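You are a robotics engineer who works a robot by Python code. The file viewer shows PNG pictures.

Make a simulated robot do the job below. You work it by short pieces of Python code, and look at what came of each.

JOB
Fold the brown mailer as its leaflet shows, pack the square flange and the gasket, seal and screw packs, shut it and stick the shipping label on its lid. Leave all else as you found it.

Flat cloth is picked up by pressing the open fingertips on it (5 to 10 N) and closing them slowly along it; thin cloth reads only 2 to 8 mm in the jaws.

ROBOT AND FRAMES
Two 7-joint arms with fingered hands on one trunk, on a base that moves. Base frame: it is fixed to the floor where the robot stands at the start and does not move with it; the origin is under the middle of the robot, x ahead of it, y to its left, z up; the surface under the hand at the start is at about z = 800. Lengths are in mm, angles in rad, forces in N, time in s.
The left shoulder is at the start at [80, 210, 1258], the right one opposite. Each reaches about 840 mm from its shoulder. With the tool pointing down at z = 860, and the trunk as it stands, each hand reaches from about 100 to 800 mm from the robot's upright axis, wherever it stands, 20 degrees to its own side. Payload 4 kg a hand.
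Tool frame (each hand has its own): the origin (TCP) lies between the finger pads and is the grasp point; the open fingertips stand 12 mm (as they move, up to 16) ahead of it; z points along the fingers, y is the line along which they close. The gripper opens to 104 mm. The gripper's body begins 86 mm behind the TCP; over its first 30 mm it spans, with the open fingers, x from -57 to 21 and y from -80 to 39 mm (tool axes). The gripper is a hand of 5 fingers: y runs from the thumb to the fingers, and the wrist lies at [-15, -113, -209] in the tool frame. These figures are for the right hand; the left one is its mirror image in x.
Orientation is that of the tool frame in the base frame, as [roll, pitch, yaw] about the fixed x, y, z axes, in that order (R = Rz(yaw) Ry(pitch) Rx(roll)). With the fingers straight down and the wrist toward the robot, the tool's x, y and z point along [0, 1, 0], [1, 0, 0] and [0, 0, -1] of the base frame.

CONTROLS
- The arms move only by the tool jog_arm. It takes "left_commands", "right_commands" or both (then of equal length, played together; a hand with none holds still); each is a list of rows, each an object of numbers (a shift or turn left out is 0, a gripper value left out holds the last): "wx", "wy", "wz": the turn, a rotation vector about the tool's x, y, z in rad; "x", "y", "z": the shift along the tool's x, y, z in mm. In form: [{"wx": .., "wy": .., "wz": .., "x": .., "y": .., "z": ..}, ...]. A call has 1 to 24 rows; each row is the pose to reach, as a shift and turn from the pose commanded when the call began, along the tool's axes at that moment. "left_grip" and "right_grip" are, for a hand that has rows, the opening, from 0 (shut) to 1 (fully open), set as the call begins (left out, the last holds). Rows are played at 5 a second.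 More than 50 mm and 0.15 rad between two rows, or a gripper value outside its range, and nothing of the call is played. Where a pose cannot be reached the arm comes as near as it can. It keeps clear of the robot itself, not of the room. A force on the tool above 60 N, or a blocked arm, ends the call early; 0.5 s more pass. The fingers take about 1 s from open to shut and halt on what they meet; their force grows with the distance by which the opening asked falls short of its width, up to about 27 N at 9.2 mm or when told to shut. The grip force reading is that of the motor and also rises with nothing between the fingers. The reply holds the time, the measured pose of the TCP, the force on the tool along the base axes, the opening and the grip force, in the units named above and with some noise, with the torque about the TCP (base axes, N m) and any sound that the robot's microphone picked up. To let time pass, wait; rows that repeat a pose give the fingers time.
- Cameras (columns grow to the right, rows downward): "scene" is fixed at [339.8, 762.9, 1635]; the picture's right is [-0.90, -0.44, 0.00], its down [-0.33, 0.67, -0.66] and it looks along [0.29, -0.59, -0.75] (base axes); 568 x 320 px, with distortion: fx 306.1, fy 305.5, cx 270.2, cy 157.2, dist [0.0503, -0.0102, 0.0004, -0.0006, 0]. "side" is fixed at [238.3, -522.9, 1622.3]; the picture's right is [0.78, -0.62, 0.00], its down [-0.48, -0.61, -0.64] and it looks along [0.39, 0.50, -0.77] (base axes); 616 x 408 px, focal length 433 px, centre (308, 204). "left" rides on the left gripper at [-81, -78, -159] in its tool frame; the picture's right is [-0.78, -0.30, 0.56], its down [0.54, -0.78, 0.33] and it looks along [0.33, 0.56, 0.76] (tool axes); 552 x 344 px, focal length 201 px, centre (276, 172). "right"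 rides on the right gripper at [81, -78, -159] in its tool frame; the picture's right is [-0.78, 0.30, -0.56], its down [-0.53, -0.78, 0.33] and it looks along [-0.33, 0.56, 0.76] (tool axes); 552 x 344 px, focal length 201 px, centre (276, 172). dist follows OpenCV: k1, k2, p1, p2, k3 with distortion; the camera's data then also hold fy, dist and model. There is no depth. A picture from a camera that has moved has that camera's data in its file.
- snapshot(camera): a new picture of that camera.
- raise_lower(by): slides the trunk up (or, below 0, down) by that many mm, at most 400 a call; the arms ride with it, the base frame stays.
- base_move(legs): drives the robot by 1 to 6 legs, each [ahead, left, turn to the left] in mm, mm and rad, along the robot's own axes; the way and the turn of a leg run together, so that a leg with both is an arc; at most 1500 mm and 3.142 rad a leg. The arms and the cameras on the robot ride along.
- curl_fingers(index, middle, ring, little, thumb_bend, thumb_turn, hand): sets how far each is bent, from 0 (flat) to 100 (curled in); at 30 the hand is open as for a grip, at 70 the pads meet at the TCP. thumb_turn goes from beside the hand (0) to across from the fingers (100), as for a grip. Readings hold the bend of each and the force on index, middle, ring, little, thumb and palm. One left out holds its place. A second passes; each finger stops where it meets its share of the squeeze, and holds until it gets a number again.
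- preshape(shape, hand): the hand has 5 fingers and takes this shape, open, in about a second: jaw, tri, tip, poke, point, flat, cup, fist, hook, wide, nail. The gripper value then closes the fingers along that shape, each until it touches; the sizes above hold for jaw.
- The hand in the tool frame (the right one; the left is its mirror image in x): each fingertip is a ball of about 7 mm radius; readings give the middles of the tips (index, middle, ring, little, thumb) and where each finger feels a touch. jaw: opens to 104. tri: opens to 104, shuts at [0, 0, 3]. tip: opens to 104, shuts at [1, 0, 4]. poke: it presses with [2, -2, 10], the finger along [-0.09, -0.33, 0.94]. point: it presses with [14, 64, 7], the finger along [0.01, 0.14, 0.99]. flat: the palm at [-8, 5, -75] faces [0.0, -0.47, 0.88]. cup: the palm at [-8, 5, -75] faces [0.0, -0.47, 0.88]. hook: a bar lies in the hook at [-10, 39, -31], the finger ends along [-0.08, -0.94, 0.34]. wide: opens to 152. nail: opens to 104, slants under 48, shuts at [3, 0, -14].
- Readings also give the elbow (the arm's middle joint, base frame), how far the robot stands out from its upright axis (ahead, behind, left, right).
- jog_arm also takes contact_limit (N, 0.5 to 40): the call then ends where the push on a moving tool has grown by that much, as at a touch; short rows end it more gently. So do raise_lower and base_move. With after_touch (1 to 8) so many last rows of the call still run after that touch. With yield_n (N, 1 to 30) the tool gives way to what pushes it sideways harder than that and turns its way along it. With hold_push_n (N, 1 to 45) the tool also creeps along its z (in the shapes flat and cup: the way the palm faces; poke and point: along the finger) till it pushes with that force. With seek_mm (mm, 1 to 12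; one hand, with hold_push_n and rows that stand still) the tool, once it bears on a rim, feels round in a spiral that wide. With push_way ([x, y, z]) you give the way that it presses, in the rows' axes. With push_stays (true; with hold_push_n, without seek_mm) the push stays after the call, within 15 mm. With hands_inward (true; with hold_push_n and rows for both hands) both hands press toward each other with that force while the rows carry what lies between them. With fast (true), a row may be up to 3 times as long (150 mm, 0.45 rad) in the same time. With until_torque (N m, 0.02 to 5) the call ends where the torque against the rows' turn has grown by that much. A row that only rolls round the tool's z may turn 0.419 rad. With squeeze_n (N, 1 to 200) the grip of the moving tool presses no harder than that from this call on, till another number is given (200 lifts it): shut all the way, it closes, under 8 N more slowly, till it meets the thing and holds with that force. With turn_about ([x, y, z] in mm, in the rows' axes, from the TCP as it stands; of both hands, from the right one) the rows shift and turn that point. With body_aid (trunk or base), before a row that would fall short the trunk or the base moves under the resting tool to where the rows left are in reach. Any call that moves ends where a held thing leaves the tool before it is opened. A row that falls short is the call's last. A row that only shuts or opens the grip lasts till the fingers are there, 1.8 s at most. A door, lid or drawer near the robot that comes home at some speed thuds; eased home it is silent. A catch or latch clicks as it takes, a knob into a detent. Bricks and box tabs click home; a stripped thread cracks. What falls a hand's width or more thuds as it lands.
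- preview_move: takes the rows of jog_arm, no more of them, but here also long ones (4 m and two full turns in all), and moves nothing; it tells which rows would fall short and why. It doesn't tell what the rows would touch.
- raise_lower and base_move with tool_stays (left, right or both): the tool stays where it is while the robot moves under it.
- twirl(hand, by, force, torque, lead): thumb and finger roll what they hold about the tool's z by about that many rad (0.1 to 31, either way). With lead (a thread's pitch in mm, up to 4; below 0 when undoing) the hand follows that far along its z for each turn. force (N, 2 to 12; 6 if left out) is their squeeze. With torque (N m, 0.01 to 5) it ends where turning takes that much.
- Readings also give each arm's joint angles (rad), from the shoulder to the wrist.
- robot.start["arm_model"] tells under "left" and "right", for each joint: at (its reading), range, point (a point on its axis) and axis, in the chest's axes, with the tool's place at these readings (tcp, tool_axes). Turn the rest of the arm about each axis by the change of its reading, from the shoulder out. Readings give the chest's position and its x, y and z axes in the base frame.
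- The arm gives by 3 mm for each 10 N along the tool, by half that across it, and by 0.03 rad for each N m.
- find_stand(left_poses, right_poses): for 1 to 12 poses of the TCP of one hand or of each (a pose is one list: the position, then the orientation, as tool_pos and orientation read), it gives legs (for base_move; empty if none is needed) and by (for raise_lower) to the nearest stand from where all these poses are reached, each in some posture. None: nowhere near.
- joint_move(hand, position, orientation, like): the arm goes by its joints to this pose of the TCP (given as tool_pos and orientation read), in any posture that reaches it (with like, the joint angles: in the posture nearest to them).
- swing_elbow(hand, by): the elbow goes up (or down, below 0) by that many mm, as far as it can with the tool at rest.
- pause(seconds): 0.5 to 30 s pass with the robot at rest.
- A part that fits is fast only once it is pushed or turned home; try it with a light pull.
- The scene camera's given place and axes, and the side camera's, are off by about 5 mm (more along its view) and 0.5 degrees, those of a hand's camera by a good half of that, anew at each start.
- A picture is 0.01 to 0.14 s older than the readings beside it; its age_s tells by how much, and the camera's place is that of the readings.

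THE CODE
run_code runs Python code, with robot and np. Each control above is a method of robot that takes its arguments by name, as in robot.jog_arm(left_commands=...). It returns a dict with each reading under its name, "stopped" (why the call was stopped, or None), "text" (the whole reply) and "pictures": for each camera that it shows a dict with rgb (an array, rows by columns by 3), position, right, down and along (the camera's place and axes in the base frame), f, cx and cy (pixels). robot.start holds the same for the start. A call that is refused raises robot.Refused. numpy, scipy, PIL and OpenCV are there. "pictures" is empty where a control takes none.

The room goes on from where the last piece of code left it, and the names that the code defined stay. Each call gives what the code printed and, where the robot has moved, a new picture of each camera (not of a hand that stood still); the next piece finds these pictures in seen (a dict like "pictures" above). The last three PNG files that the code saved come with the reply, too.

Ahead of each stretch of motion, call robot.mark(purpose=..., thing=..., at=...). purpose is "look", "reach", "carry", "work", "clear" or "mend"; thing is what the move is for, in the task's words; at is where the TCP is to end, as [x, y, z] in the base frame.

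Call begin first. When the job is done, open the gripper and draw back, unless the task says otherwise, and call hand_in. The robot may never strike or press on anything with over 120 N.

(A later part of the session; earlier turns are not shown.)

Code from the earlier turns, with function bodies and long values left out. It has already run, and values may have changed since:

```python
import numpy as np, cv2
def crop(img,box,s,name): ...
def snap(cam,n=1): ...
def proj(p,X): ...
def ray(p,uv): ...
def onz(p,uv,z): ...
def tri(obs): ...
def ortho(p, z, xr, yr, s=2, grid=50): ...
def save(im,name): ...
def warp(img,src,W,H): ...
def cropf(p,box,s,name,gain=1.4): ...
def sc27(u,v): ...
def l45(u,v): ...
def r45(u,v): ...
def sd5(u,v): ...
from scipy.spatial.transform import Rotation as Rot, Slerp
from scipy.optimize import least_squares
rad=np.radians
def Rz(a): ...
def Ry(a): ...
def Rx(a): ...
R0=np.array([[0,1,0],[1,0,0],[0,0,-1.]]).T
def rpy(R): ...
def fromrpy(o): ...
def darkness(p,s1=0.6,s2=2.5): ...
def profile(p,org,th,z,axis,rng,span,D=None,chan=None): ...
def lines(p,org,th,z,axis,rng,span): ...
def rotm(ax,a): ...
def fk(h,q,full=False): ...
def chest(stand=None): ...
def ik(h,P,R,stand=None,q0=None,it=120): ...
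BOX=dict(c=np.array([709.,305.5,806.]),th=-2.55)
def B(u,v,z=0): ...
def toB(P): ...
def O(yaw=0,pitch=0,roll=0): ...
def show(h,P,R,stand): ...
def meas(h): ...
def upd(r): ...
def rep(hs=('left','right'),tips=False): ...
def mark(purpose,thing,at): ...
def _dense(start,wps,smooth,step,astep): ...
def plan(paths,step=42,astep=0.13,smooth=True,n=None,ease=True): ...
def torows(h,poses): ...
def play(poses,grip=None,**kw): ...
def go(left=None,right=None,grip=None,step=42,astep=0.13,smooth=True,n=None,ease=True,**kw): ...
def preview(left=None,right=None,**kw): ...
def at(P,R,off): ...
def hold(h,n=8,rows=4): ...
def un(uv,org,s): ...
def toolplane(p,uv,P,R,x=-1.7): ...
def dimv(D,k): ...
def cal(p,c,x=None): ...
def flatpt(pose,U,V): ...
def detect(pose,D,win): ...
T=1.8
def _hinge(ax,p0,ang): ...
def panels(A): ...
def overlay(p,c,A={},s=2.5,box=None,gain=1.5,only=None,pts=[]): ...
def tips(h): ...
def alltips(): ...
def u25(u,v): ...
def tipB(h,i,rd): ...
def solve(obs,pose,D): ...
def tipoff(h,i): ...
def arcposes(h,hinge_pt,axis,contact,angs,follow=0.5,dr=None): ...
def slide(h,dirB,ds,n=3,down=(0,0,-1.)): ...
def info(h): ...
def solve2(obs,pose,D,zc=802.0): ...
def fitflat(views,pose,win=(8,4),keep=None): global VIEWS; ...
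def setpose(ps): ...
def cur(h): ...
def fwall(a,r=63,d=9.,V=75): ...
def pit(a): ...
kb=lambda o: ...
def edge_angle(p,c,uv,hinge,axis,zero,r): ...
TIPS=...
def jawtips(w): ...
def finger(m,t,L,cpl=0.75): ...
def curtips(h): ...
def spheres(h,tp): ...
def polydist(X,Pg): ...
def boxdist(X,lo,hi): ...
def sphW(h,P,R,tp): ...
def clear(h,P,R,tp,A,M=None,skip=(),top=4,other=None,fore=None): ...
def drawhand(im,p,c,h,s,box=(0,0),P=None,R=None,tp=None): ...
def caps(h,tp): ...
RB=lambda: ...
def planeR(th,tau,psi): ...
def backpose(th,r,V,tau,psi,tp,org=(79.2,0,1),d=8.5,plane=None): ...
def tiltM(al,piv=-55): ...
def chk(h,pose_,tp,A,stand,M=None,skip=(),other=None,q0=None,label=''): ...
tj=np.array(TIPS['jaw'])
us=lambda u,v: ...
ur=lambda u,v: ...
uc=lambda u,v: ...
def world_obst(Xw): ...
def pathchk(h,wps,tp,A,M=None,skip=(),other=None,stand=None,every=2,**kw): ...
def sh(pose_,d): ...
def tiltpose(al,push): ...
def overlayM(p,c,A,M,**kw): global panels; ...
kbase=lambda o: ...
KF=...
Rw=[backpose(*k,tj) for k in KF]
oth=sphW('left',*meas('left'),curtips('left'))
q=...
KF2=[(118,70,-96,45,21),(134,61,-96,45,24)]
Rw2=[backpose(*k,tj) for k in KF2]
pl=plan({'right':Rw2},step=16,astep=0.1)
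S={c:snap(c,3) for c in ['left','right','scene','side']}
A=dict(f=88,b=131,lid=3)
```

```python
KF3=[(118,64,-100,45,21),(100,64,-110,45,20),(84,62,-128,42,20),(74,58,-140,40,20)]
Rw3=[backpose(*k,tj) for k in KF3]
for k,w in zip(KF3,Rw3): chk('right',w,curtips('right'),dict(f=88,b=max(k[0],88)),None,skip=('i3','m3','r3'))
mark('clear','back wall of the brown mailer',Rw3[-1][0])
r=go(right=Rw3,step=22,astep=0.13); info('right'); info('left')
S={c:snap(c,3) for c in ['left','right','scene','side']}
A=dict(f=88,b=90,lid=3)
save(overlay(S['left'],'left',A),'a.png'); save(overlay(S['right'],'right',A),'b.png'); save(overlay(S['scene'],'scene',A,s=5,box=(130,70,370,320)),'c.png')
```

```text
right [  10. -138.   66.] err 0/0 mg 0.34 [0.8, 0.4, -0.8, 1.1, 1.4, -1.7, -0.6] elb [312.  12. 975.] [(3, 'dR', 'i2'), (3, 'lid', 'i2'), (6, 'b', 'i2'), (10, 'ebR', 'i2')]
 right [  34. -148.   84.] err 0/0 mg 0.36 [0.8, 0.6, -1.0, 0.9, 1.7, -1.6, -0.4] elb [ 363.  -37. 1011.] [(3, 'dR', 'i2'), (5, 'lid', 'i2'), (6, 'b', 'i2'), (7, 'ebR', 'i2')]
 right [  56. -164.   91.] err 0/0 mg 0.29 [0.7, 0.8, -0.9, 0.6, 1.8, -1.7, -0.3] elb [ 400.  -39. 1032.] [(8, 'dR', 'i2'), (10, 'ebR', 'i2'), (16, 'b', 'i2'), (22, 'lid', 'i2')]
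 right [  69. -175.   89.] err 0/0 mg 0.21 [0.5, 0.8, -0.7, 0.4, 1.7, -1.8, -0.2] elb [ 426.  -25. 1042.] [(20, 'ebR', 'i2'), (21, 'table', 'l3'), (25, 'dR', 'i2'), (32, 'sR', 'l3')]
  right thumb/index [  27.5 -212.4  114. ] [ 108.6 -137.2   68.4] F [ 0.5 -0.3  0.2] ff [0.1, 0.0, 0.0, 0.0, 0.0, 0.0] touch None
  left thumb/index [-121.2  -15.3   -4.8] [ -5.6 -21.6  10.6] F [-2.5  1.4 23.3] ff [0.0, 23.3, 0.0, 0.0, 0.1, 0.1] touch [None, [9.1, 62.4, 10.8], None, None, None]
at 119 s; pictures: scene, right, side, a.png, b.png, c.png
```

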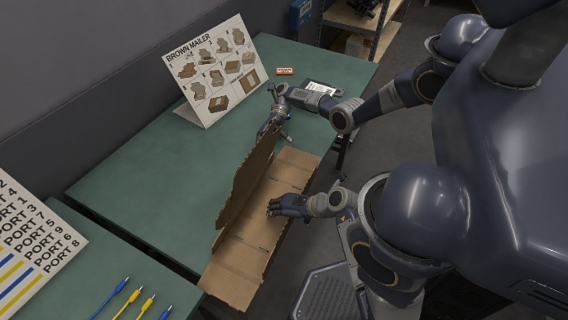

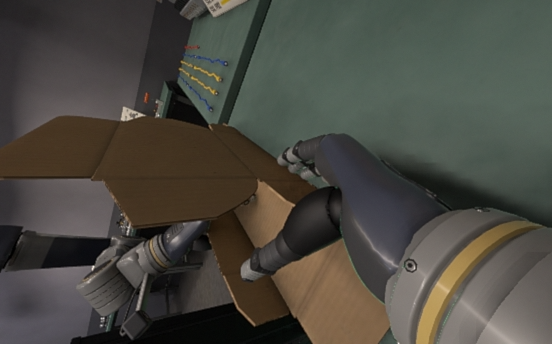

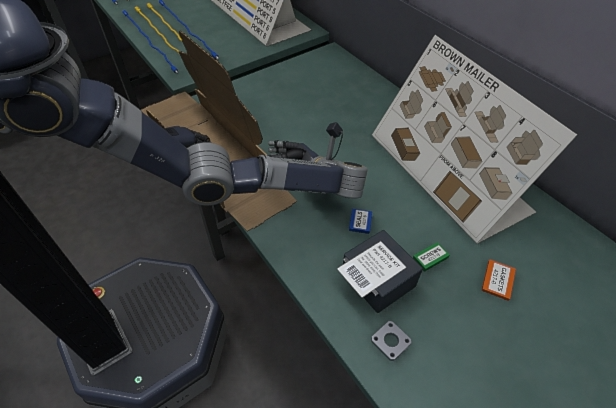

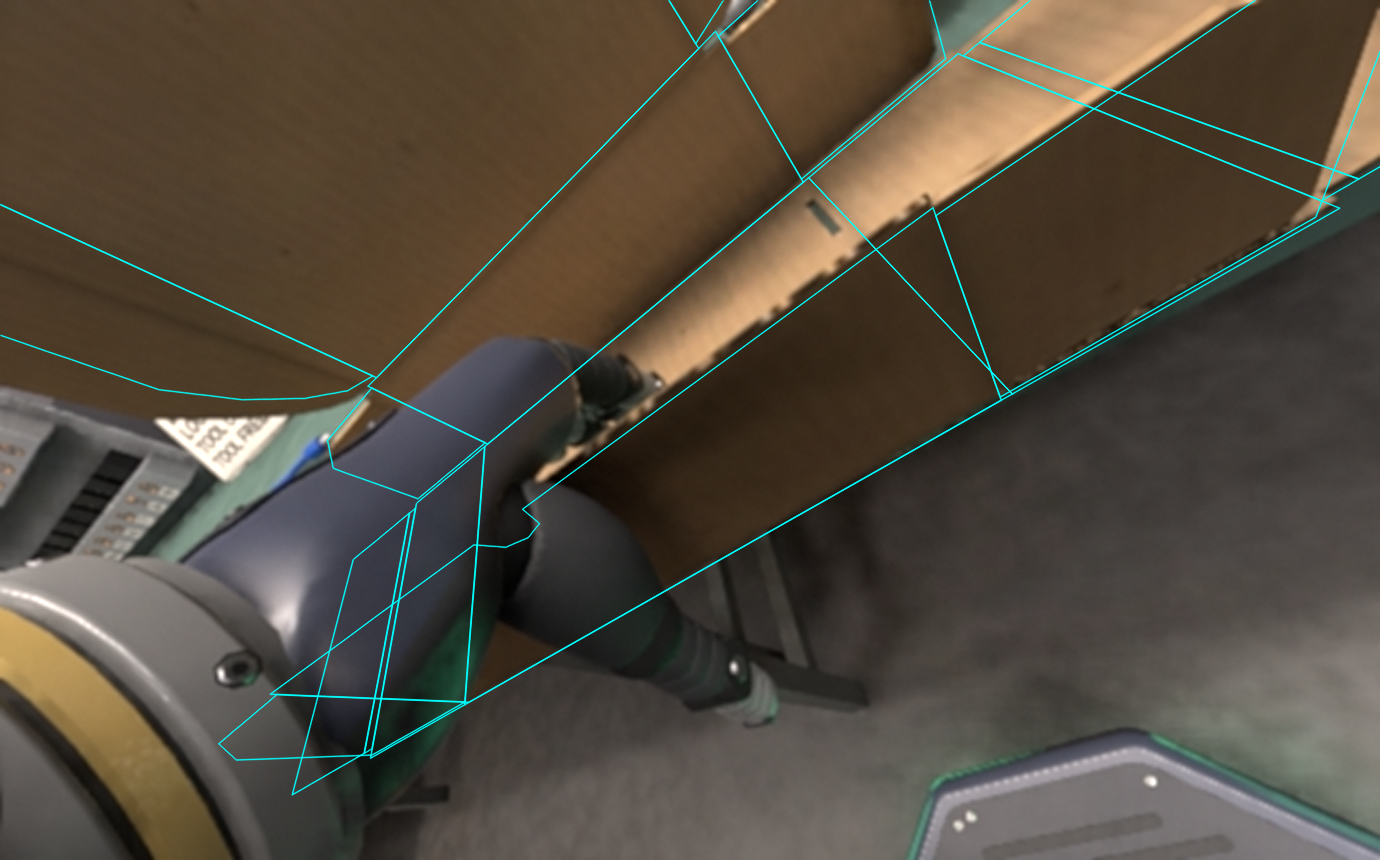

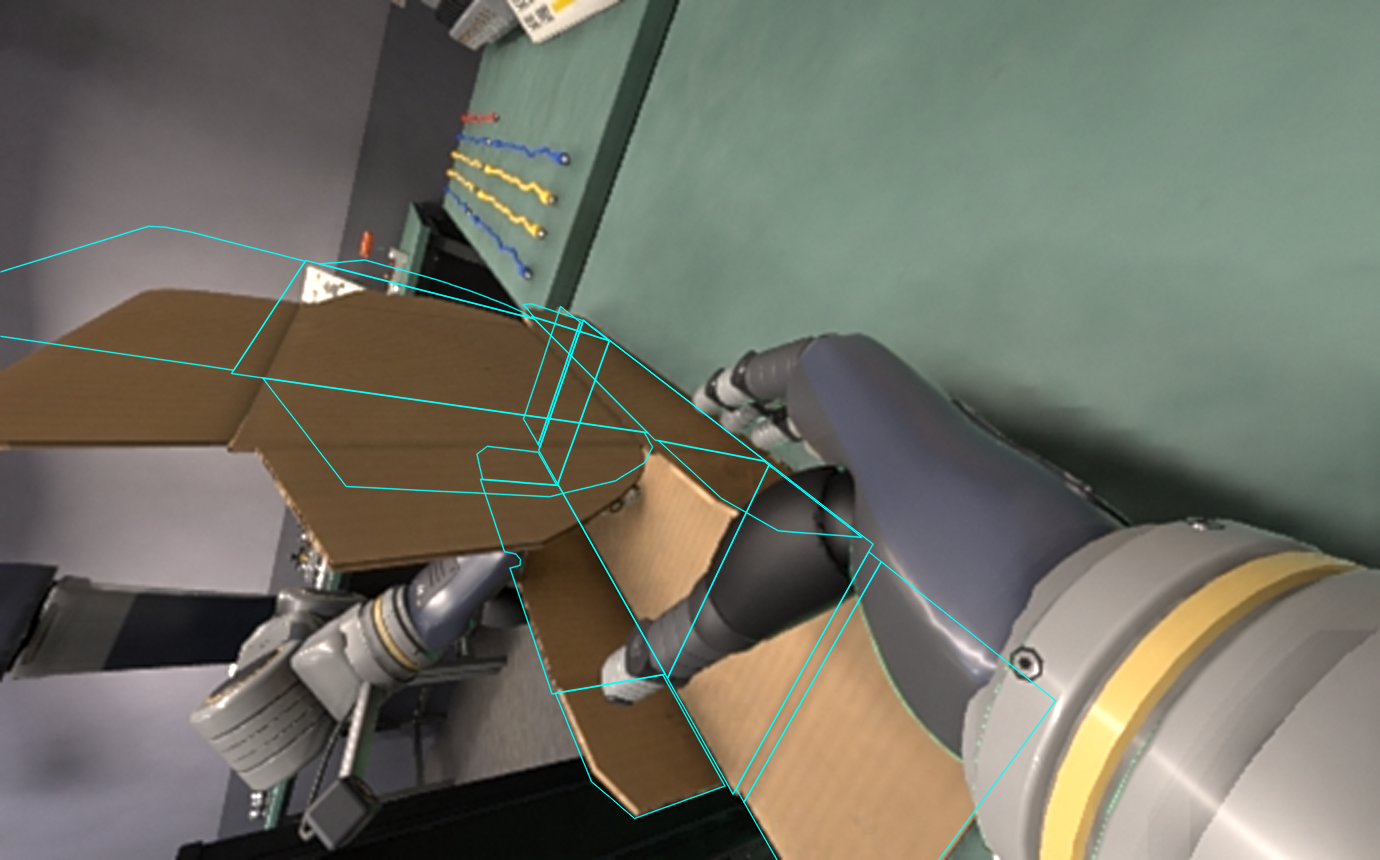

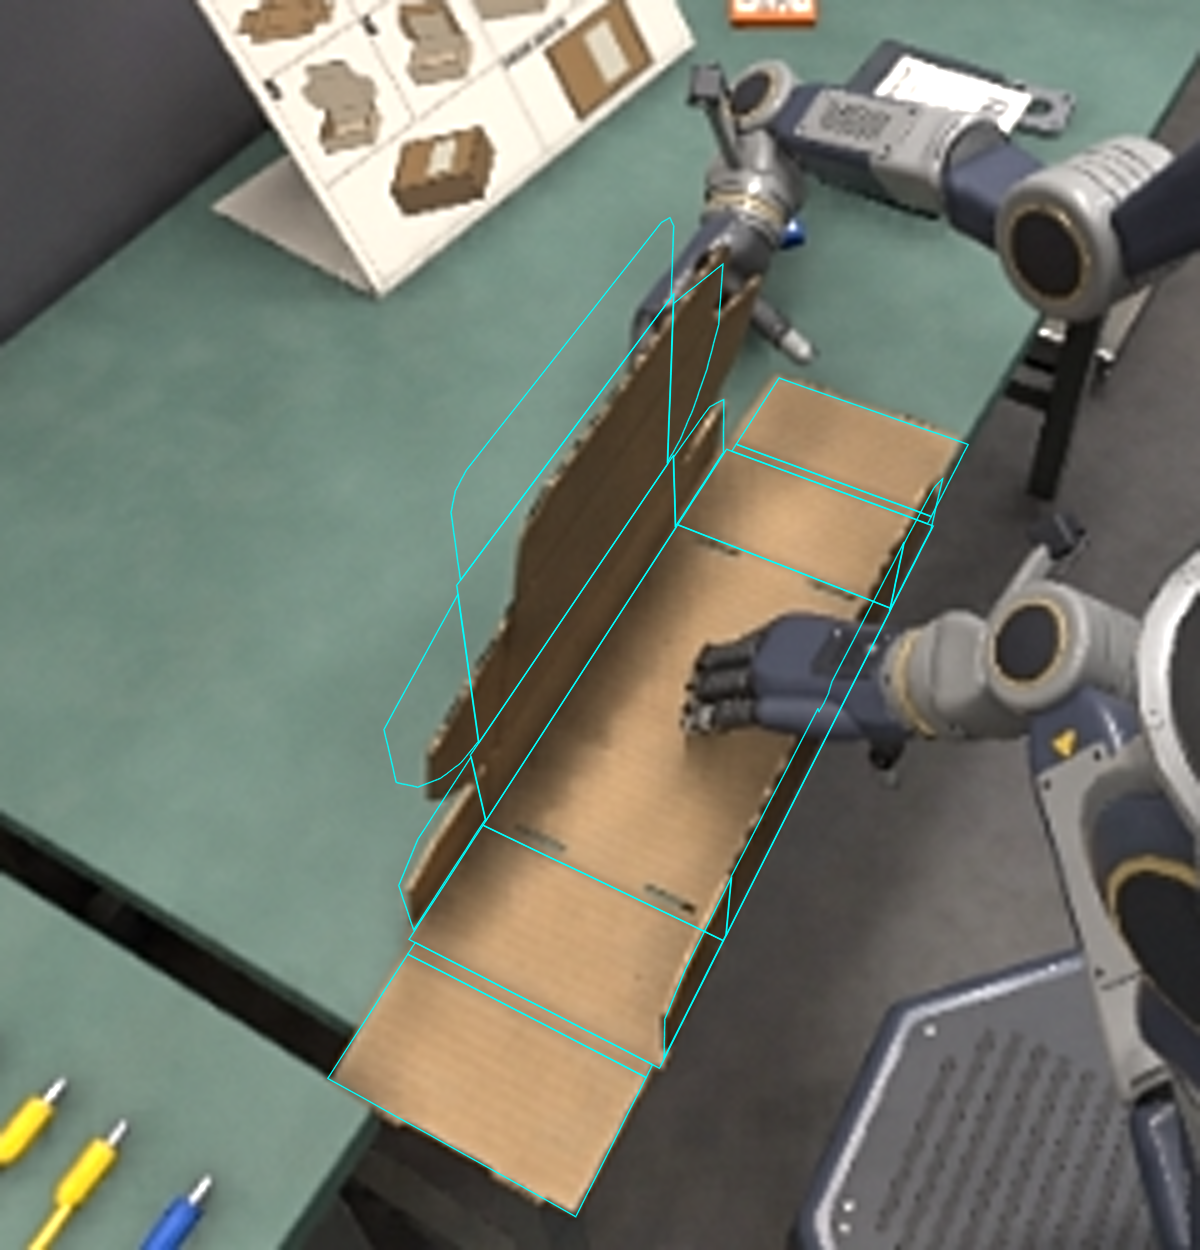

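```python
def mpt(A,pn,u,v):
    M=panels(A)[pn][0]; return (M@np.array([u,v,T/2+.2,1]))[:3]
def fitang(obs,A,keys,fitpose=False):
    "obs: (cam,pic,panel,u,v,pixel)"
    A=dict(A); old=dict(BOX)
    def res(x):
        A2={**A,**dict(zip(keys,x))}
        if fitpose: BOX.update(c=np.array([x[-3],x[-2],800.]),th=x[-1])
        pn=panels(A2); out=[]
        for c,p,n,u,v,uv in obs: out+=list(proj(cal(p,c),B(*(pn[n][0]@np.array([u,v,T/2+.2,1]))[:3]))-uv)
        return out+[(a-A.get(k,0))*.01 for k,a in zip(keys,x)]
    x0=[A.get(k,0) for k in keys]+([old['c'][0],old['c'][1],old['th']] if fitpose else [])
    s=least_squares(res,x0,loss='soft_l1'); BOX.update(old)
    A.update({k:round(float(a),1) for k,a in zip(keys,s.x)})
    print({k:A[k] for k in keys},s.x[len(keys):],'res',np.round(s.fun[:2*len(obs)],1).tolist()); return A
us5=lambda u,v: un((u,v),(130,70),5)
ANG=fitang([('right',S['right'],'lid',310.7,-114.4,u25(230,447)),('right',S['right'],'lid',310.7,114.4,u25(300,303)),('right',S['right'],'dR',278,-182,u25(335,568)),('right',S['right'],'b',156,-122.8,u25(650,455)),
 ('scene',S['scene'],'ebL',137,198,us5(407,893)),('left',S['left'],'b',156,-122.8,u25(712,40)),('right',S['right'],'efR',-137,-198,u25(637,813)),('right',S['right'],'f',-156,-122.8,u25(557,690))],dict(f=88,b=96,lid=7),['f','b','lid','dR'])
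CURL=[[-9.5,-4,-47],[-26,-7,-55],[-36,-8,-62]]
TIPS['point']=[[13.9,63,0]]+CURL+[[0,-44,-22]]; TIPS['poke']=[[2.6,.3,3.4]]+CURL+[[0,-46,-20]]
def earpt(side,fb,phi,r=55,z=25,d=8.7,A=None):
    "centre of a fingertip on the outer face of an ear"
    s=1 if side=='L' else -1; k=1 if fb=='b' else -1; p=rad(phi)
    e=np.array([-k*np.sin(p),s*np.cos(p),0]); n=np.array([k*np.cos(p),s*np.sin(p),0])
    return np.array([k*79.2,s*122.8,z])+e*r+n*d
class Scene:
    def __init__(s,A,other=None): s.P={n:Pg for n,(_,Pg) in panels(A).items()}; s.other=other
def mind(X,r,nm,sc,skip,target):
    Xb=toB(X); best=99
    for n,Pg in sc.P.items():
        lo,hi=Pg.min(0),Pg.max(0); m=boxdist(Xb,lo,hi)-r<best
        if n in target: m&=~skip
        if m.any(): best=min(best,(polydist(Xb[m],Pg)-1.4-r[m]).min())
    for n,d in world_obst(X).items(): best=min(best,(d-r)[~skip].min())
    if sc.other is not None: best=min(best,((np.linalg.norm(X[:,None]-sc.other[0][None],axis=2)-sc.other[1][None]).min(1)-r).min()-8)
    return best
def search(h,tp,keys,tip=0,N=1500,skipn=('i3',),top=6,stand=None,near=None,seed=0,cands=None):
    "keys: (tip centre in box frame, Scene, target panels); one orientation for all keys"
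    s,nm=spheres(h,tp); off=np.array(tp[tip],float)*([-1,1,1] if h=='left' else 1); skip=np.isin(nm,skipn); c,Rc=chest(stand); sh_=c+Rc@np.array([77,209.3 if h=='left' else -210.7,0])
    wr=np.array([15 if h=='left' else -15,-113,-209.]); rng=np.random.default_rng(seed); out=[]
    if cands is None: cands=Rot.random(N*6,random_state=seed).as_matrix()
    for R in cands:
        Ws=[B(*k[0])+R@(wr-off) for k in keys]
        if max(np.linalg.norm(w-sh_) for w in Ws)>585 or min(w[2] for w in Ws)<700: continue
        if near is not None and Rot.from_matrix(near[0].T@R).magnitude()>rad(near[1]): continue
        b=99
        for k in keys:
            b=min(b,mind(B(*k[0])+(s[:,:3]-off)@R.T,s[:,3],nm,k[1],skip,k[2]))
            if b<0: break
        if b>=0: out.append((b,R))
    out.sort(key=lambda o:-o[0]); res=[]
    for b,R in out[:60]:
        ss=[ik(h,*at(B(*k[0]),R,off),stand,it=50) for k in (keys[0],keys[-1])]
        if max(x['err'] for x in ss)<1.5 and max(x['aerr'] for x in ss)<1 and min(x['margin'] for x in ss)>0.2:
            res.append((b,R)); Rb_=RB().T@R
            print('  clr %.0f mg %.2f'%(b,min(x['margin'] for x in ss)),'y',np.round(Rb_[:,1],2).tolist(),'z',np.round(Rb_[:,2],2).tolist(),'ypr',ypr(R),np.round(ss[0]['q'],1).tolist())
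            if len(res)>=top: break
    return res
def ypr(R):
    e=Rot.from_matrix(RB().T@R@R0.T).as_euler('ZXY',degrees=True); return [round(e[0]),round(-e[2]),round(e[1])]
oth=sphW('left',*meas('left'),curtips('left')); A1=dict(f=88,b=86,lid=-3)
for shp in('point','poke'):
    print(shp,'back ear')
    search('right',TIPS[shp],[(earpt('R','b',p_,z=28),Scene({**A1,'ebR':p_},oth),('ebR',)) for p_ in(0,135,45,90)])
    print(shp,'front ear')
    search('right',TIPS[shp],[(earpt('R','f',p_,z=28),Scene({**A1,'ebR':90,'efR':p_},oth),('efR',)) for p_ in(0,135,45,90)])
```

```text
{'f': 91.0, 'b': 96.2, 'lid': 3.6, 'dR': 2.0} [] res [-0.5, 0.5, 1.0, -1.5, 1.0, -0.0, -0.3, -0.0, 0.2, -0.5, 3.6, -1.4, -0.3, 0.2, -1.3, -0.8]
point back ear
  clr 3 mg 0.21 y [0.55, 0.82, 0.16] z [-0.41, 0.44, -0.8] ypr [63, 11, 35] [0.5, 0.7, -0.3, 0.7, 1.1, -1.8, -1.3]
  clr 2 mg 0.21 y [0.83, 0.09, -0.55] z [-0.5, 0.54, -0.68] ypr [-16, -39, 30] [0.5, 0.3, -0.2, 1.4, 0.6, -1.8, 0.1]
  clr 2 mg 0.25 y [0.87, 0.36, -0.33] z [-0.47, 0.48, -0.74] ypr [7, -24, 36] [0.5, 0.4, -0.2, 1.3, 0.7, -1.7, -0.3]
  clr 2 mg 0.25 y [0.88, 0.14, -0.46] z [-0.48, 0.38, -0.79] ypr [-4, -30, 24] [0.4, 0.3, -0.3, 1.5, 0.5, -1.7, -0.0]
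  clr 2 mg 0.21 y [0.81, 0.03, -0.59] z [-0.48, 0.62, -0.62] ypr [-24, -43, 31] [0.5, 0.3, -0.2, 1.4, 0.6, -1.8, 0.2]
  clr 2 mg 0.24 y [0.85, 0.08, -0.51] z [-0.47, 0.55, -0.69] ypr [-15, -37, 30] [0.5, 0.3, -0.2, 1.5, 0.6, -1.8, 0.1]
point front ear
  clr 3 mg 0.53 y [0.87, 0.23, 0.45] z [0.25, 0.57, -0.78] ypr [29, 30, 26] [0.4, -0.5, 0.4, 1.6, 1.4, -1.5, -1.5]
  clr 3 mg 0.58 y [0.88, 0.24, 0.41] z [0.25, 0.5, -0.83] ypr [26, 26, 23] [0.5, -0.5, 0.4, 1.7, 1.4, -1.4, -1.5]
  clr 3 mg 0.51 y [0.86, 0.32, 0.39] z [0.19, 0.51, -0.84] ypr [30, 25, 22] [0.4, -0.5, 0.4, 1.7, 1.3, -1.5, -1.5]
  clr 3 mg 0.55 y [0.89, 0.28, 0.35] z [0.17, 0.5, -0.85] ypr [27, 22, 24] [0.5, -0.5, 0.4, 1.7, 1.3, -1.5, -1.4]
  clr 2 mg 0.35 y [0.77, 0.43, 0.48] z [0.18, 0.57, -0.8] ypr [41, 31, 21] [0.3, -0.3, 0.5, 1.5, 1.3, -1.7, -1.6]
  clr 2 mg 0.53 y [0.76, 0.38, 0.52] z [0.34, 0.44, -0.83] ypr [34, 32, 12] [0.4, -0.5, 0.4, 1.6, 1.4, -1.5, -1.7]
poke back ear
  clr 7 mg 0.54 y [0.75, -0.29, -0.59] z [-0.13, 0.81, -0.57] ypr [-52, -46, 35] [0.3, 0.2, 0.0, 1.4, 0.6, -1.5, 0.5]
  clr 5 mg 0.46 y [0.72, -0.31, -0.62] z [-0.23, 0.74, -0.63] ypr [-48, -45, 28] [0.3, 0.3, -0.1, 1.4, 0.5, -1.5, 0.6]
  clr 4 mg 0.74 y [0.95, -0.26, -0.15] z [0.04, 0.62, -0.78] ypr [-22, -11, 37] [0.2, 0.0, 0.1, 1.6, 0.6, -1.1, 0.1]
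  clr 4 mg 0.64 y [0.98, -0.0, -0.19] z [-0.11, 0.8, -0.59] ypr [-14, -17, 52] [0.3, 0.2, 0.1, 1.3, 0.9, -1.4, -0.2]
  clr 4 mg 0.64 y [0.95, 0.12, 0.28] z [0.06, 0.83, -0.55] ypr [29, 27, 52] [0.3, 0.2, 0.2, 1.1, 1.3, -1.4, -0.8]
  clr 3 mg 0.88 y [0.96, -0.24, -0.17] z [0.12, 0.84, -0.52] ypr [-29, -18, 57] [0.2, 0.0, 0.2, 1.4, 1.0, -1.1, -0.1]
poke front ear
at 119 s; pictures: none, as the robot has not moved
```

```python
def mir(h): return np.array([-1,1,1.]) if h=='left' else np.ones(3)
tj=np.array(TIPS['jaw']); t40=jawtips(42)
Re=O(0,0,42)
def lidpt(a,r=165,V=-138,d=9): return B(79.2+r*np.cos(rad(a))-d*np.sin(rad(a)),V,1+r*np.sin(rad(a))+d*np.cos(rad(a)))
q=None
for a,A in((108,dict(b=96,lid=4)),(98,dict(b=96,lid=4)),(70,dict(b=76,lid=-9,dR=-5))):
    q=chk('right',at(lidpt(a),O(0,0,55),tj[4]),tj,dict(f=91,**A),None,skip=('t3',),other=oth,q0=q,label='lid%d'%a)
for roll in(30,42):
  Re=O(0,0,roll); print('roll',roll)
  for p_ in(-15,0,45,90,135):
    q=chk('right',at(B(*earpt('R','b',p_,r=55,z=38)),Re,t40[0]),t40,dict(f=91,b=86,lid=-3,ebR=max(p_,0)),None,skip=('i3','i2'),other=oth,q0=q,label='eb%d'%p_)
  for p_ in(-15,0,45,90,135):
    q=chk('right',at(B(*earpt('R','f',p_,r=55,z=38,d=9.5)),Re,t40[4]),t40,dict(f=89,b=86,lid=-3,ebR=90,efR=max(p_,0)),None,skip=('t3',),other=oth,q0=q,label='ef%d'%p_)
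```

```text
lid108 right [  79. -140.  156.] err 0/0 mg 0.61 [0.2, 0.1, 0.1, 1.7, 1.0, -1.4, 0.0] elb [275.  99. 957.] [(-6, 'dR', 't1'), (37, 'lid', 't2'), (66, 'tuck', 't2'), (79, 'ebR', 'l3')]
lid98 right [ 107. -140.  164.] err 0/0 mg 0.63 [0.3, 0.2, 0.0, 1.7, 1.0, -1.4, 0.1] elb [300.  86. 960.] [(-10, 'dR', 't2'), (29, 'lid', 't2'), (59, 'tuck', 't2'), (82, 'other', 'fore')]
lid70 right [ 186. -140.  160.] err 0/0 mg 0.76 [0.3, 0.5, -0.1, 1.4, 1.0, -1.3, 0.1] elb [363.  60. 979.] [(-12, 'dR', 't1'), (29, 'lid', 't2'), (56, 'tuck', 't2'), (87, 'other', 'fore')]
roll 30
eb-15 right [  74. -181.   38.] err 0/0 mg 0.82 [0.4, 0.0, -0.2, 1.7, 0.6, -1.2, -0.2] elb [248. 102. 957.] [(13, 'ebR', 'm3'), (18, 'table', 'r3'), (25, 'sR', 'r3'), (28, 'iR', 'r3')]
eb0 right [  60. -185.   38.] err 0/0 mg 0.80 [0.4, -0.0, -0.1, 1.7, 0.7, -1.2, -0.2] elb [238. 108. 957.] [(-1, 'ebR', 'm3'), (18, 'sR', 'r3'), (18, 'table', 'r3'), (19, 'iR', 'r3')]
eb45 right [  19. -175.   38.] err 0/0 mg 0.75 [0.4, -0.2, -0.1, 1.8, 0.7, -1.2, -0.3] elb [199. 129. 964.] [(9, 'ebR', 'm3'), (15, 'sR', 'r3'), (16, 'pR', 'r3'), (18, 'iR', 'r3')]
eb90 right [  -3. -139.   38.] err 0/0 mg 0.67 [0.4, -0.3, -0.1, 1.9, 0.6, -1.1, -0.2] elb [166. 138. 973.] [(15, 'ebR', 'm3'), (15, 'sR', 'r3'), (18, 'table', 'r3'), (23, 'efR', 't2')]
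eb135 right [  6. -97.  38.] err 0/0 mg 0.68 [0.3, -0.3, -0.3, 1.9, 0.5, -1.0, -0.1] elb [167. 128. 972.] [(8, 'ebR', 'i1'), (15, 'base', 'r3'), (16, 'sR', 'r3'), (18, 'table', 'r3')]
ef-15 right [ -74. -175.   40.] err 0/0 mg 0.54 [0.3, -0.5, 0.1, 2.0, 0.8, -1.2, -0.4] elb [115. 157. 999.] [(17, 'pR', 'r3'), (17, 'sR', 'r3'), (20, 'efR', 't1'), (20, 'iR', 'r3')]
ef0 right [ -60. -179.   40.] err 0/0 mg 0.57 [0.2, -0.4, 0.2, 2.0, 0.8, -1.2, -0.4] elb [125. 144. 991.] [(6, 'efR', 't2'), (17, 'pR', 'r3'), (17, 'sR', 'r3'), (18, 'iR', 'r3')]
ef45 right [ -18. -170.   40.] err 0/0 mg 0.65 [0.2, -0.3, 0.1, 1.9, 0.7, -1.2, -0.3] elb [157. 126. 975.] [(12, 'efR', 't2'), (17, 'sR', 'r3'), (19, 'pR', 'r3'), (20, 'table', 'r3')]
ef90 right [   4. -134.   40.] err 0/0 mg 0.68 [0.1, -0.2, 0.0, 1.9, 0.6, -1.1, -0.1] elb [168. 115. 970.] [(-5, 'ebR', 'i3'), (8, 'efR', 't2'), (17, 'sR', 'r3'), (20, 'table', 'r3')]
ef135 right [ -5. -92.  40.] err 0/0 mg 0.65 [0.1, -0.3, -0.1, 1.9, 0.5, -1.0, 0.0] elb [154. 109. 975.] [(-9, 'ebR', 'm1'), (-2, 'efR', 't2'), (17, 'base', 'r3'), (19, 'sR', 'r3')]
roll 42
eb-15 right [  74. -181.   37.] err 0/0 mg 0.76 [0.2, 0.1, 0.2, 1.5, 0.9, -1.2, -0.3] elb [258. 105. 957.] [(12, 'table', 'r3'), (13, 'ebR', 'm3'), (21, 'sR', 'r3'), (24, 'pR', 'r3')]
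eb0 right [  60. -185.   37.] err 0/0 mg 0.74 [0.2, 0.0, 0.2, 1.6, 0.9, -1.3, -0.3] elb [247. 108. 957.] [(-1, 'ebR', 'm3'), (12, 'sR', 'r3'), (12, 'table', 'r3'), (14, 'iR', 'r3')]
eb45 right [  19. -175.   37.] err 0/0 mg 0.75 [0.2, -0.1, 0.2, 1.7, 0.9, -1.3, -0.3] elb [205. 117. 962.] [(8, 'ebR', 'm3'), (9, 'sR', 'r3'), (10, 'iR', 'l3'), (11, 'pR', 'r3')]
eb90 right [  -3. -139.   37.] err 0/0 mg 0.78 [0.1, -0.2, 0.2, 1.8, 0.9, -1.1, -0.3] elb [167. 117. 971.] [(9, 'sR', 'r3'), (12, 'table', 'r3'), (13, 'ebR', 'm3'), (22, 'pR', 'l3')]
eb135 right [  6. -97.  37.] err 0/0 mg 0.78 [0.0, -0.2, 0.1, 1.8, 0.8, -1.0, -0.1] elb [166. 109. 971.] [(9, 'base', 'r3'), (10, 'ebR', 'm2'), (10, 'sR', 'l3'), (12, 'table', 'r3')]
ef-15 right [ -74. -175.   40.] err 0/0 mg 0.68 [0.0, -0.4, 0.4, 1.9, 1.1, -1.2, -0.4] elb [113. 121. 994.] [(12, 'sR', 'r3'), (13, 'iR', 'l3'), (13, 'pR', 'r3'), (15, 'table', 'r3')]
ef0 right [ -60. -180.   40.] err 0/0 mg 0.71 [-0.1, -0.4, 0.5, 1.9, 1.1, -1.2, -0.4] elb [123. 109. 988.] [(6, 'efR', 't2'), (12, 'pR', 'r3'), (12, 'sR', 'r3'), (13, 'iR', 'l3')]
ef45 right [ -18. -170.   40.] err 0/0 mg 0.78 [-0.1, -0.3, 0.5, 1.8, 1.0, -1.2, -0.3] elb [157. 100. 974.] [(12, 'sR', 'r3'), (13, 'iR', 'l3'), (13, 'pR', 'l3'), (15, 'efR', 't2')]
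ef90 right [   4. -134.   40.] err 0/0 mg 0.79 [-0.2, -0.2, 0.4, 1.8, 0.9, -1.1, -0.2] elb [168.  93. 970.] [(-4, 'ebR', 'i3'), (12, 'efR', 't2'), (12, 'sR', 'r3'), (15, 'table', 'r3')]
ef135 right [ -5. -92.  40.] err 0/0 mg 0.74 [-0.3, -0.3, 0.3, 1.8, 0.9, -0.9, -0.1] elb [151.  82. 976.] [(-10, 'ebR', 'm1'), (1, 'efR', 't2'), (12, 'base', 'r3'), (13, 'sR', 'l3')]
at 119 s; pictures: none, as the robot has not moved
```

```python
pc={c:snap(c,3) for c in ('scene','side','left','right')}
save(overlay(pc['scene'],'scene',ANG,s=2.5,gain=1.3),'a.png')
save(overlay(pc['side'],'side',ANG,s=2.2,gain=1.3),'b.png')
save(np.vstack([overlay(pc['left'],'left',ANG,s=1.8,gain=1.3),overlay(pc['right'],'right',ANG,s=1.8,gain=1.3)]),'c.png')
rep(tips=True)
```

```text
t 119.4 stopped: None {}
  left box [-63.1 -15.7   5.5] F [-2.5  1.4 23.3] w 101.1 gf 0.1 ff [0.0, 23.3, 0.0, 0.0, 0.1, 0.1] q [-0.35, -0.24, -0.64, 1.78, -0.84, -1.19, 1.13]
    tips tool [[-5.9, 57.6, 3.4], [11.1, 58.6, 3.6], [28.0, 59.1, 0.1], [43.1, 57.1, -19.2], [0.3, -59.0, 1.6]] 
    tips box [[-5.6, -21.6, 10.6], [-4.6, -4.6, 10.6], [-4.6, 12.3, 14.2], [-9.4, 27.3, 33.0], [-121.2, -15.3, -4.8]]
  right box [  70.  -177.2   88.4] F [ 0.5 -0.3  0.2] w 100.9 gf 0.0 ff [0.1, 0.0, 0.0, 0.0, 0.0, 0.0] q [0.34, 0.77, 0.11, 0.44, 0.94, -1.96, -0.24]
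    tips tool [[6.1, 58.7, 3.4], [-11.4, 60.7, 4.5], [-27.1, 59.9, -0.2], [-42.7, 56.8, -19.0], [-0.4, -60.8, 2.3]] 
    tips box [[108.6, -137.2, 68.4], [104.5, -141.2, 51.7], [103.0, -150.4, 38.2], [109.8, -171.2, 26.8], [27.5, -212.4, 114.0]]
at 119 s; pictures: a.png, b.png, c.png
```

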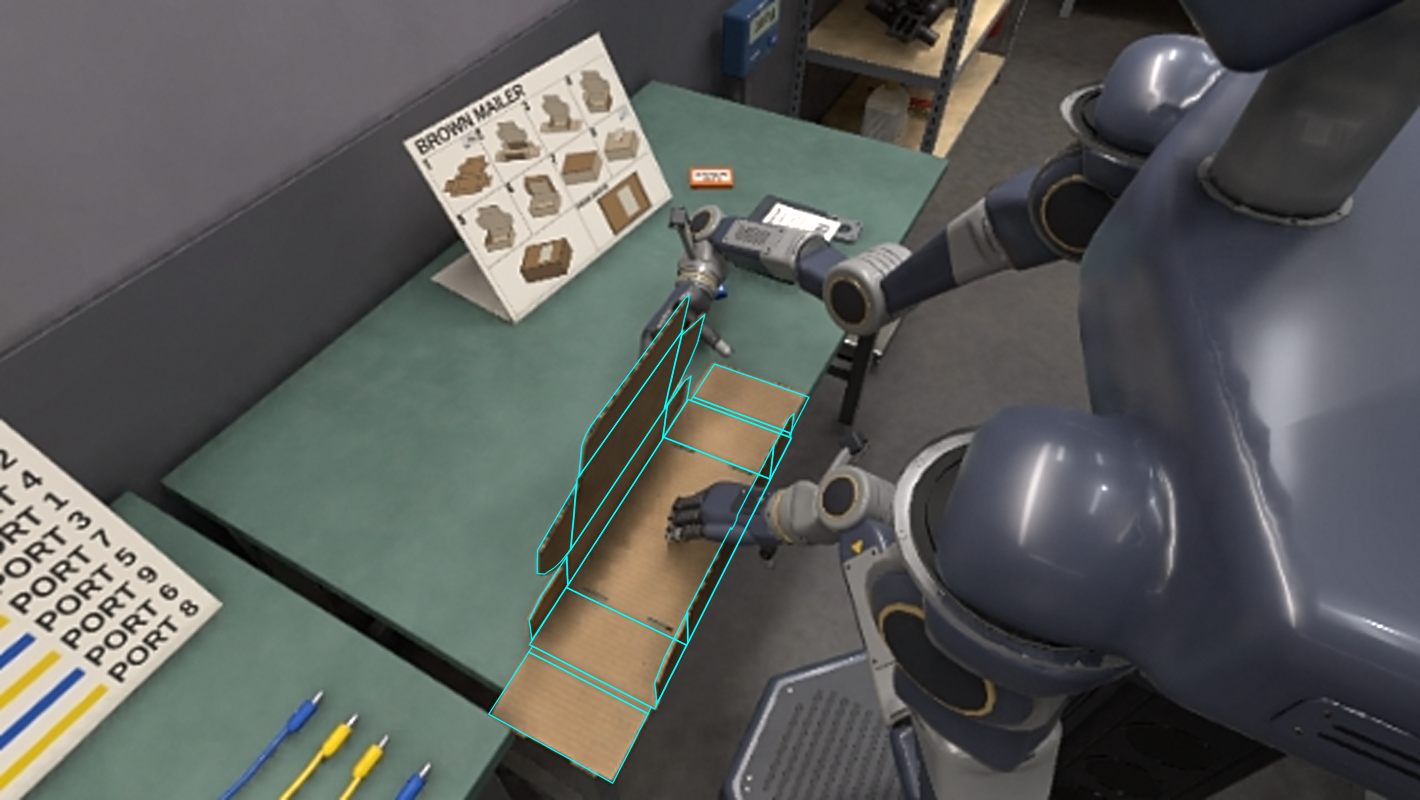

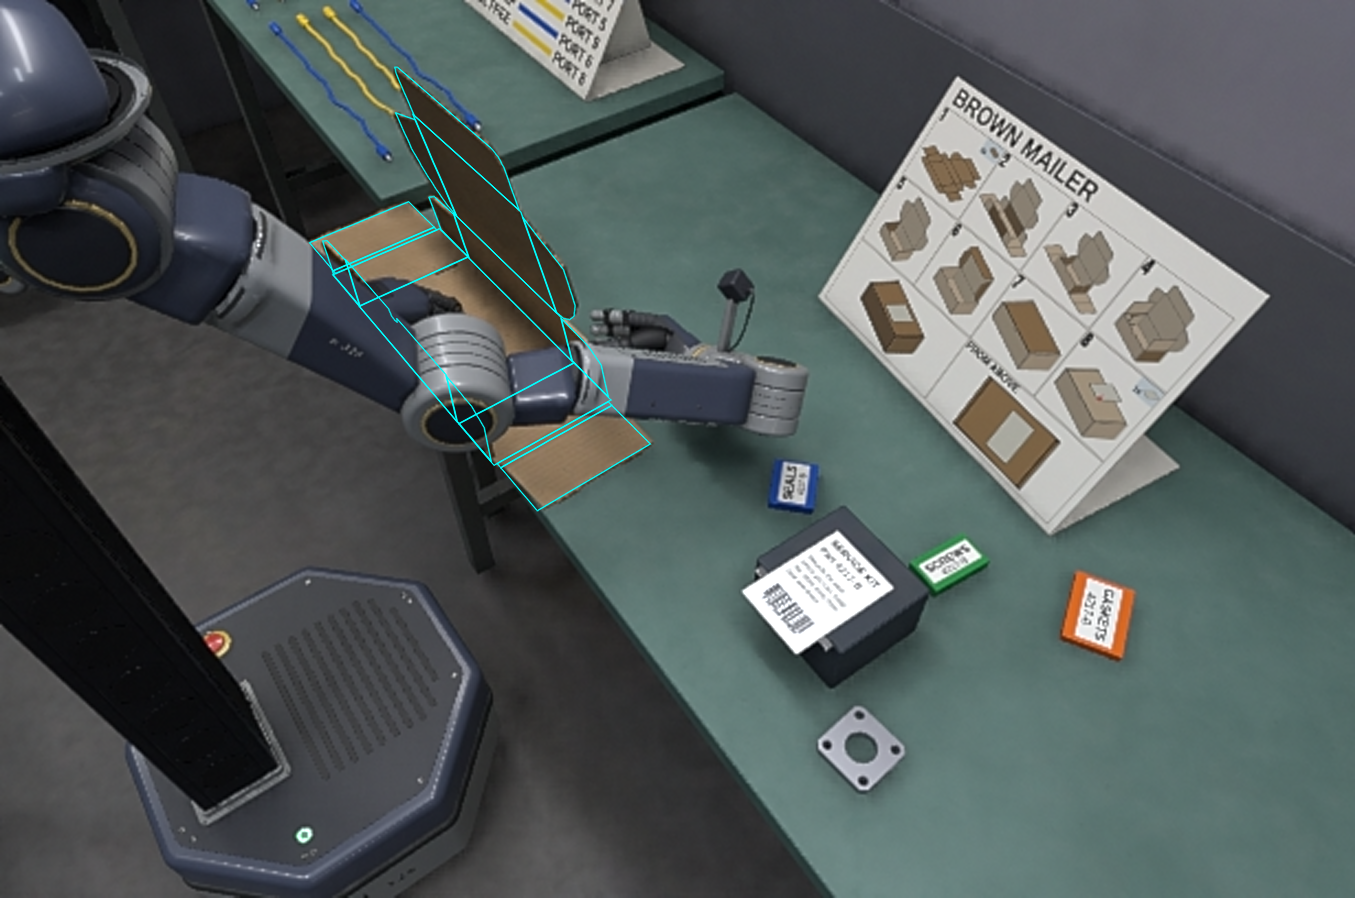

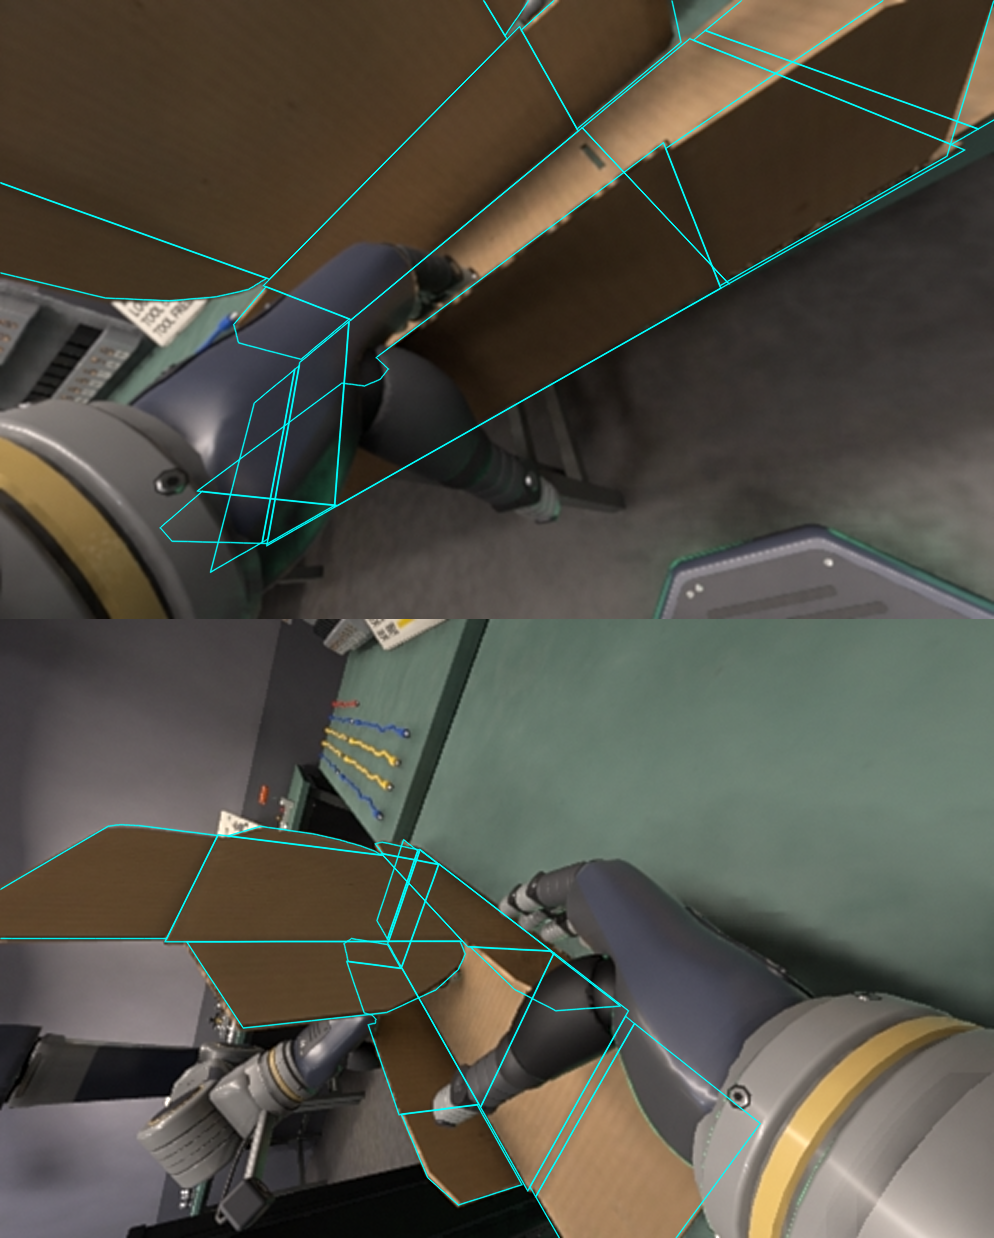

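```python
oth=sphW('left',*meas('left'),curtips('left'))
tj=np.array(TIPS['jaw'],float); t40=jawtips(42)
Aback={**ANG,'b':80,'lid':-12,'dR':-12}
for roll in(55,65,75):
  for yaw in (0,15):
    R=O(yaw,0,roll)
    p0=at(B(50,-140,125),R,tj[4]); p1=at(B(112,-140,120),R,tj[4])
    q=chk('right',p0,tj,ANG,None,other=oth,label=f'{roll} {yaw} pre')
    q=chk('right',p1,tj,Aback,None,other=oth,q0=q,label='   push')
A85={**ANG,'b':86,'lid':-2,'dR':0}
for roll in (35,42):
  q=None
  for phi in (-5,30,60,90,115,130):
    R=O(0,0,roll)
    q=chk('right',at(B(*earpt('R','b',phi,55,34)),R,t40[0]),t40,{**A85,'ebR':max(phi,0)},None,skip=('i3',),other=oth,q0=q,label=f'{roll} {phi}')
```

```text
55 0 pre right [ 109. -142.  126.] err 0/0 mg 0.68 [0.2, 0.2, 0.1, 1.6, 1.0, -1.3, -0.0] elb [293.  94. 959.] [(-11, 'dR', 't2'), (19, 'lid', 't3'), (45, 'b', 't3'), (45, 'ebR', 't3')]
   push right [ 171. -142.  121.] err 0/0 mg 0.77 [0.2, 0.4, 0.0, 1.3, 1.0, -1.2, -0.1] elb [345.  77. 971.] [(-11, 'dR', 't1'), (16, 'lid', 't3'), (41, 'b', 't3'), (41, 'ebR', 't3')]
55 15 pre right [ 108. -126.  126.] err 0/0 mg 0.53 [0.4, 0.3, -0.1, 1.4, 1.1, -1.5, -0.2] elb [333.  67. 968.] [(-9, 'dR', 't2'), (19, 'lid', 't3'), (45, 'b', 't3'), (45, 'ebR', 't3')]
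   push right [ 170. -126.  121.] err 0/0 mg 0.67 [0.4, 0.5, -0.3, 1.1, 1.2, -1.3, -0.2] elb [383.  36. 992.] [(-12, 'dR', 't2'), (16, 'lid', 't3'), (41, 'b', 't3'), (41, 'ebR', 't3')]
65 0 pre right [ 109. -142.  126.] err 0/0 mg 0.67 [0.2, 0.2, 0.2, 1.5, 1.2, -1.3, -0.1] elb [293.  96. 959.] [(-10, 'dR', 't2'), (19, 'lid', 't3'), (45, 'b', 't3'), (45, 'ebR', 't3')]
   push right [ 171. -142.  121.] err 0/0 mg 0.76 [0.2, 0.4, 0.1, 1.2, 1.2, -1.2, -0.1] elb [346.  77. 971.] [(-10, 'dR', 't1'), (16, 'lid', 't3'), (41, 'b', 't3'), (41, 'ebR', 't3')]
65 15 pre right [ 108. -127.  126.] err 0/0 mg 0.52 [0.4, 0.4, -0.1, 1.3, 1.2, -1.5, -0.2] elb [336.  65. 969.] [(-9, 'dR', 't2'), (19, 'lid', 't3'), (45, 'b', 't3'), (45, 'ebR', 't3')]
   push right [ 170. -127.  121.] err 0/0 mg 0.65 [0.4, 0.6, -0.3, 1.0, 1.4, -1.4, -0.3] elb [387.  33. 994.] [(-10, 'dR', 't2'), (16, 'lid', 't3'), (41, 'b', 't3'), (41, 'ebR', 't3')]
75 0 pre right [ 109. -142.  125.] err 0/0 mg 0.66 [0.2, 0.2, 0.2, 1.3, 1.3, -1.4, -0.2] elb [295.  97. 959.] [(-11, 'dR', 't2'), (19, 'lid', 't3'), (45, 'b', 't3'), (45, 'ebR', 't3')]
   push right [ 171. -142.  120.] err 0/0 mg 0.73 [0.2, 0.4, 0.1, 1.1, 1.3, -1.3, -0.2] elb [349.  78. 972.] [(-11, 'dR', 't2'), (16, 'lid', 't3'), (41, 'b', 't3'), (41, 'ebR', 't3')]
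75 15 pre right [ 108. -127.  125.] err 0/0 mg 0.50 [0.4, 0.4, -0.1, 1.1, 1.4, -1.5, -0.2] elb [340.  63. 970.] [(-9, 'dR', 't2'), (19, 'lid', 't3'), (45, 'b', 't3'), (45, 'ebR', 't3')]
   push right [ 170. -127.  120.] err 0/0 mg 0.61 [0.4, 0.6, -0.2, 0.8, 1.5, -1.4, -0.3] elb [394.  33. 998.] [(-9, 'dR', 't2'), (16, 'lid', 't3'), (41, 'b', 't3'), (41, 'ebR', 't3')]
35 -5 right [  65. -184.   34.] err 0/0 mg 0.79 [0.3, 0.0, 0.1, 1.6, 0.8, -1.2, -0.3] elb [244. 107. 957.] [(4, 'ebR', 'm3'), (11, 'table', 'r3'), (14, 'sR', 'r3'), (17, 'iR', 'r3')]
35 30 right [  32. -182.   34.] err 0/0 mg 0.78 [0.3, -0.1, 0.1, 1.7, 0.8, -1.2, -0.3] elb [214. 117. 960.] [(6, 'ebR', 'm3'), (9, 'pR', 'r3'), (9, 'sR', 'r3'), (10, 'iR', 'r3')]
35 60 right [   8. -165.   34.] err 0/0 mg 0.77 [0.2, -0.2, 0.1, 1.8, 0.8, -1.2, -0.3] elb [185. 123. 966.] [(9, 'ebR', 'i2'), (9, 'sR', 'r3'), (11, 'table', 'r3'), (12, 'iR', 'l3')]
35 90 right [  -3. -139.   34.] err 0/0 mg 0.72 [0.2, -0.3, 0.1, 1.8, 0.8, -1.1, -0.2] elb [164. 122. 972.] [(8, 'ebR', 'i2'), (9, 'sR', 'r3'), (11, 'table', 'r3'), (21, 'pR', 'l3')]
35 115 right [  -2. -115.   34.] err 0/0 mg 0.71 [0.1, -0.3, 0.0, 1.9, 0.7, -1.0, -0.2] elb [159. 117. 973.] [(6, 'ebR', 'i2'), (9, 'sR', 'r3'), (11, 'table', 'r3'), (12, 'base', 'r3')]
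35 130 right [   4. -101.   34.] err 0/0 mg 0.72 [0.1, -0.3, -0.0, 1.8, 0.7, -1.0, -0.1] elb [163. 114. 972.] [(4, 'ebR', 'i2'), (9, 'base', 'r3'), (9, 'sR', 'r3'), (11, 'table', 'r3')]
42 -5 right [  65. -184.   33.] err 0/0 mg 0.76 [0.3, 0.0, 0.1, 1.5, 0.9, -1.2, -0.3] elb [250. 106. 957.] [(4, 'ebR', 'm3'), (8, 'table', 'r3'), (11, 'sR', 'r3'), (14, 'pR', 'r3')]
42 30 right [  32. -182.   33.] err 0/0 mg 0.74 [0.3, -0.1, 0.1, 1.6, 0.9, -1.3, -0.4] elb [221. 117. 959.] [(5, 'pR', 'r3'), (5, 'sR', 'r3'), (6, 'ebR', 'm3'), (6, 'iR', 'l3')]
42 60 right [   8. -165.   33.] err 0/0 mg 0.78 [0.2, -0.2, 0.2, 1.7, 0.9, -1.2, -0.4] elb [192. 123. 965.] [(5, 'sR', 'r3'), (6, 'pR', 'l3'), (7, 'iR', 'l3'), (8, 'table', 'r3')]
42 90 right [  -3. -139.   33.] err 0/0 mg 0.80 [0.2, -0.2, 0.1, 1.8, 0.9, -1.1, -0.3] elb [169. 123. 971.] [(5, 'sR', 'r3'), (8, 'table', 'r3'), (10, 'ebR', 'i2'), (19, 'pR', 'l3')]
42 115 right [  -2. -114.   33.] err 0/0 mg 0.78 [0.1, -0.3, 0.1, 1.8, 0.9, -1.1, -0.2] elb [162. 118. 972.] [(5, 'sR', 'r3'), (7, 'ebR', 'i2'), (8, 'base', 'r3'), (8, 'table', 'r3')]
42 130 right [   4. -101.   33.] err 0/0 mg 0.79 [0.1, -0.3, 0.1, 1.8, 0.8, -1.0, -0.2] elb [164. 114. 972.] [(5, 'base', 'r3'), (5, 'ebR', 'i2'), (6, 'sR', 'r3'), (8, 'table', 'r3')]
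at 119 s; pictures: none, as the robot has not moved
```

```python
R55=O(0,0,55); R35=O(0,0,35)
w1=[at(B(30,-168,128),O(8,0,62),tj[4]),at(B(62,-146,136),R55,tj[4]),at(B(102,-140,136),R55,tj[4])]
pathchk('right',w1[:1],tj,ANG,other=oth,every=1)
t50=jawtips(52)
w2=[at(B(52,-165,118),O(0,0,48),tj[4]),at(B(105,-184,70),O(0,0,38),t50[0]),at(B(*earpt('R','b',-8,55,35)),R35,t50[0])]
mark('work','lid, tipped back so the back wall stands straight',w1[-1][0])
r=go(right=w1); rep(); info('right')
pc1={c:snap(c,1) for c in ('scene','side')}
pathchk('right',w2,t50,A85,other=oth,every=1)
save(overlay(pc1['side'],'side',Aback,s=3,box=(100,0,420,260),gain=1.3),'b.png')
```

```text
right 8 rows, margin 0.16 err 0 [(4, 'dR', 't2', 7), (23, 'ebR', 'r3', 0), (25, 'table', 'l3', 0), (32, 'b', 'm3', 0), (38, 'sR', 'l3', 0), (39, 'lid', 'i3', 0), (47, 'base', 'r3', 0)]
t 122.6 stopped: None {}
  left box [-63.4 -15.5   5.4] F [-2.3  1.1 22.8] w 101.3 gf 0.1 ff [0.0, 23.1, 0.0, 0.1, 0.0, 0.0] q [-0.35, -0.24, -0.64, 1.78, -0.84, -1.2, 1.13]
  right box [ 160.  -142.   137.6] F [-1.  -0.7  0.1] w 96.0 gf 0.0 ff [0.1, 0.1, 0.0, 0.0, 0.3, 0.1] q [0.12, 0.35, 0.2, 1.42, 0.94, -1.32, -0.04]
  right thumb/index [  99.3 -141.7  136.8] [ 218.7 -135.6  140.8] F [-1.  -0.7  0.1] ff [0.1, 0.1, 0.0, 0.0, 0.3, 0.1] touch [None, None, None, None, [3.0, -31.6, -51.7]]
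right 6 rows, margin 0.63 err 0 [(-4, 'dR', 't3', 1), (6, 'ebR', 'i3', 5), (12, 'table', 'r3', 5), (17, 'sR', 'r3', 5), (19, 'pR', 'r3', 5), (20, 'iR', 'r3', 5), (29, 'lid', 't3', 0)]
at 123 s; pictures: scene, right, side, b.png
```

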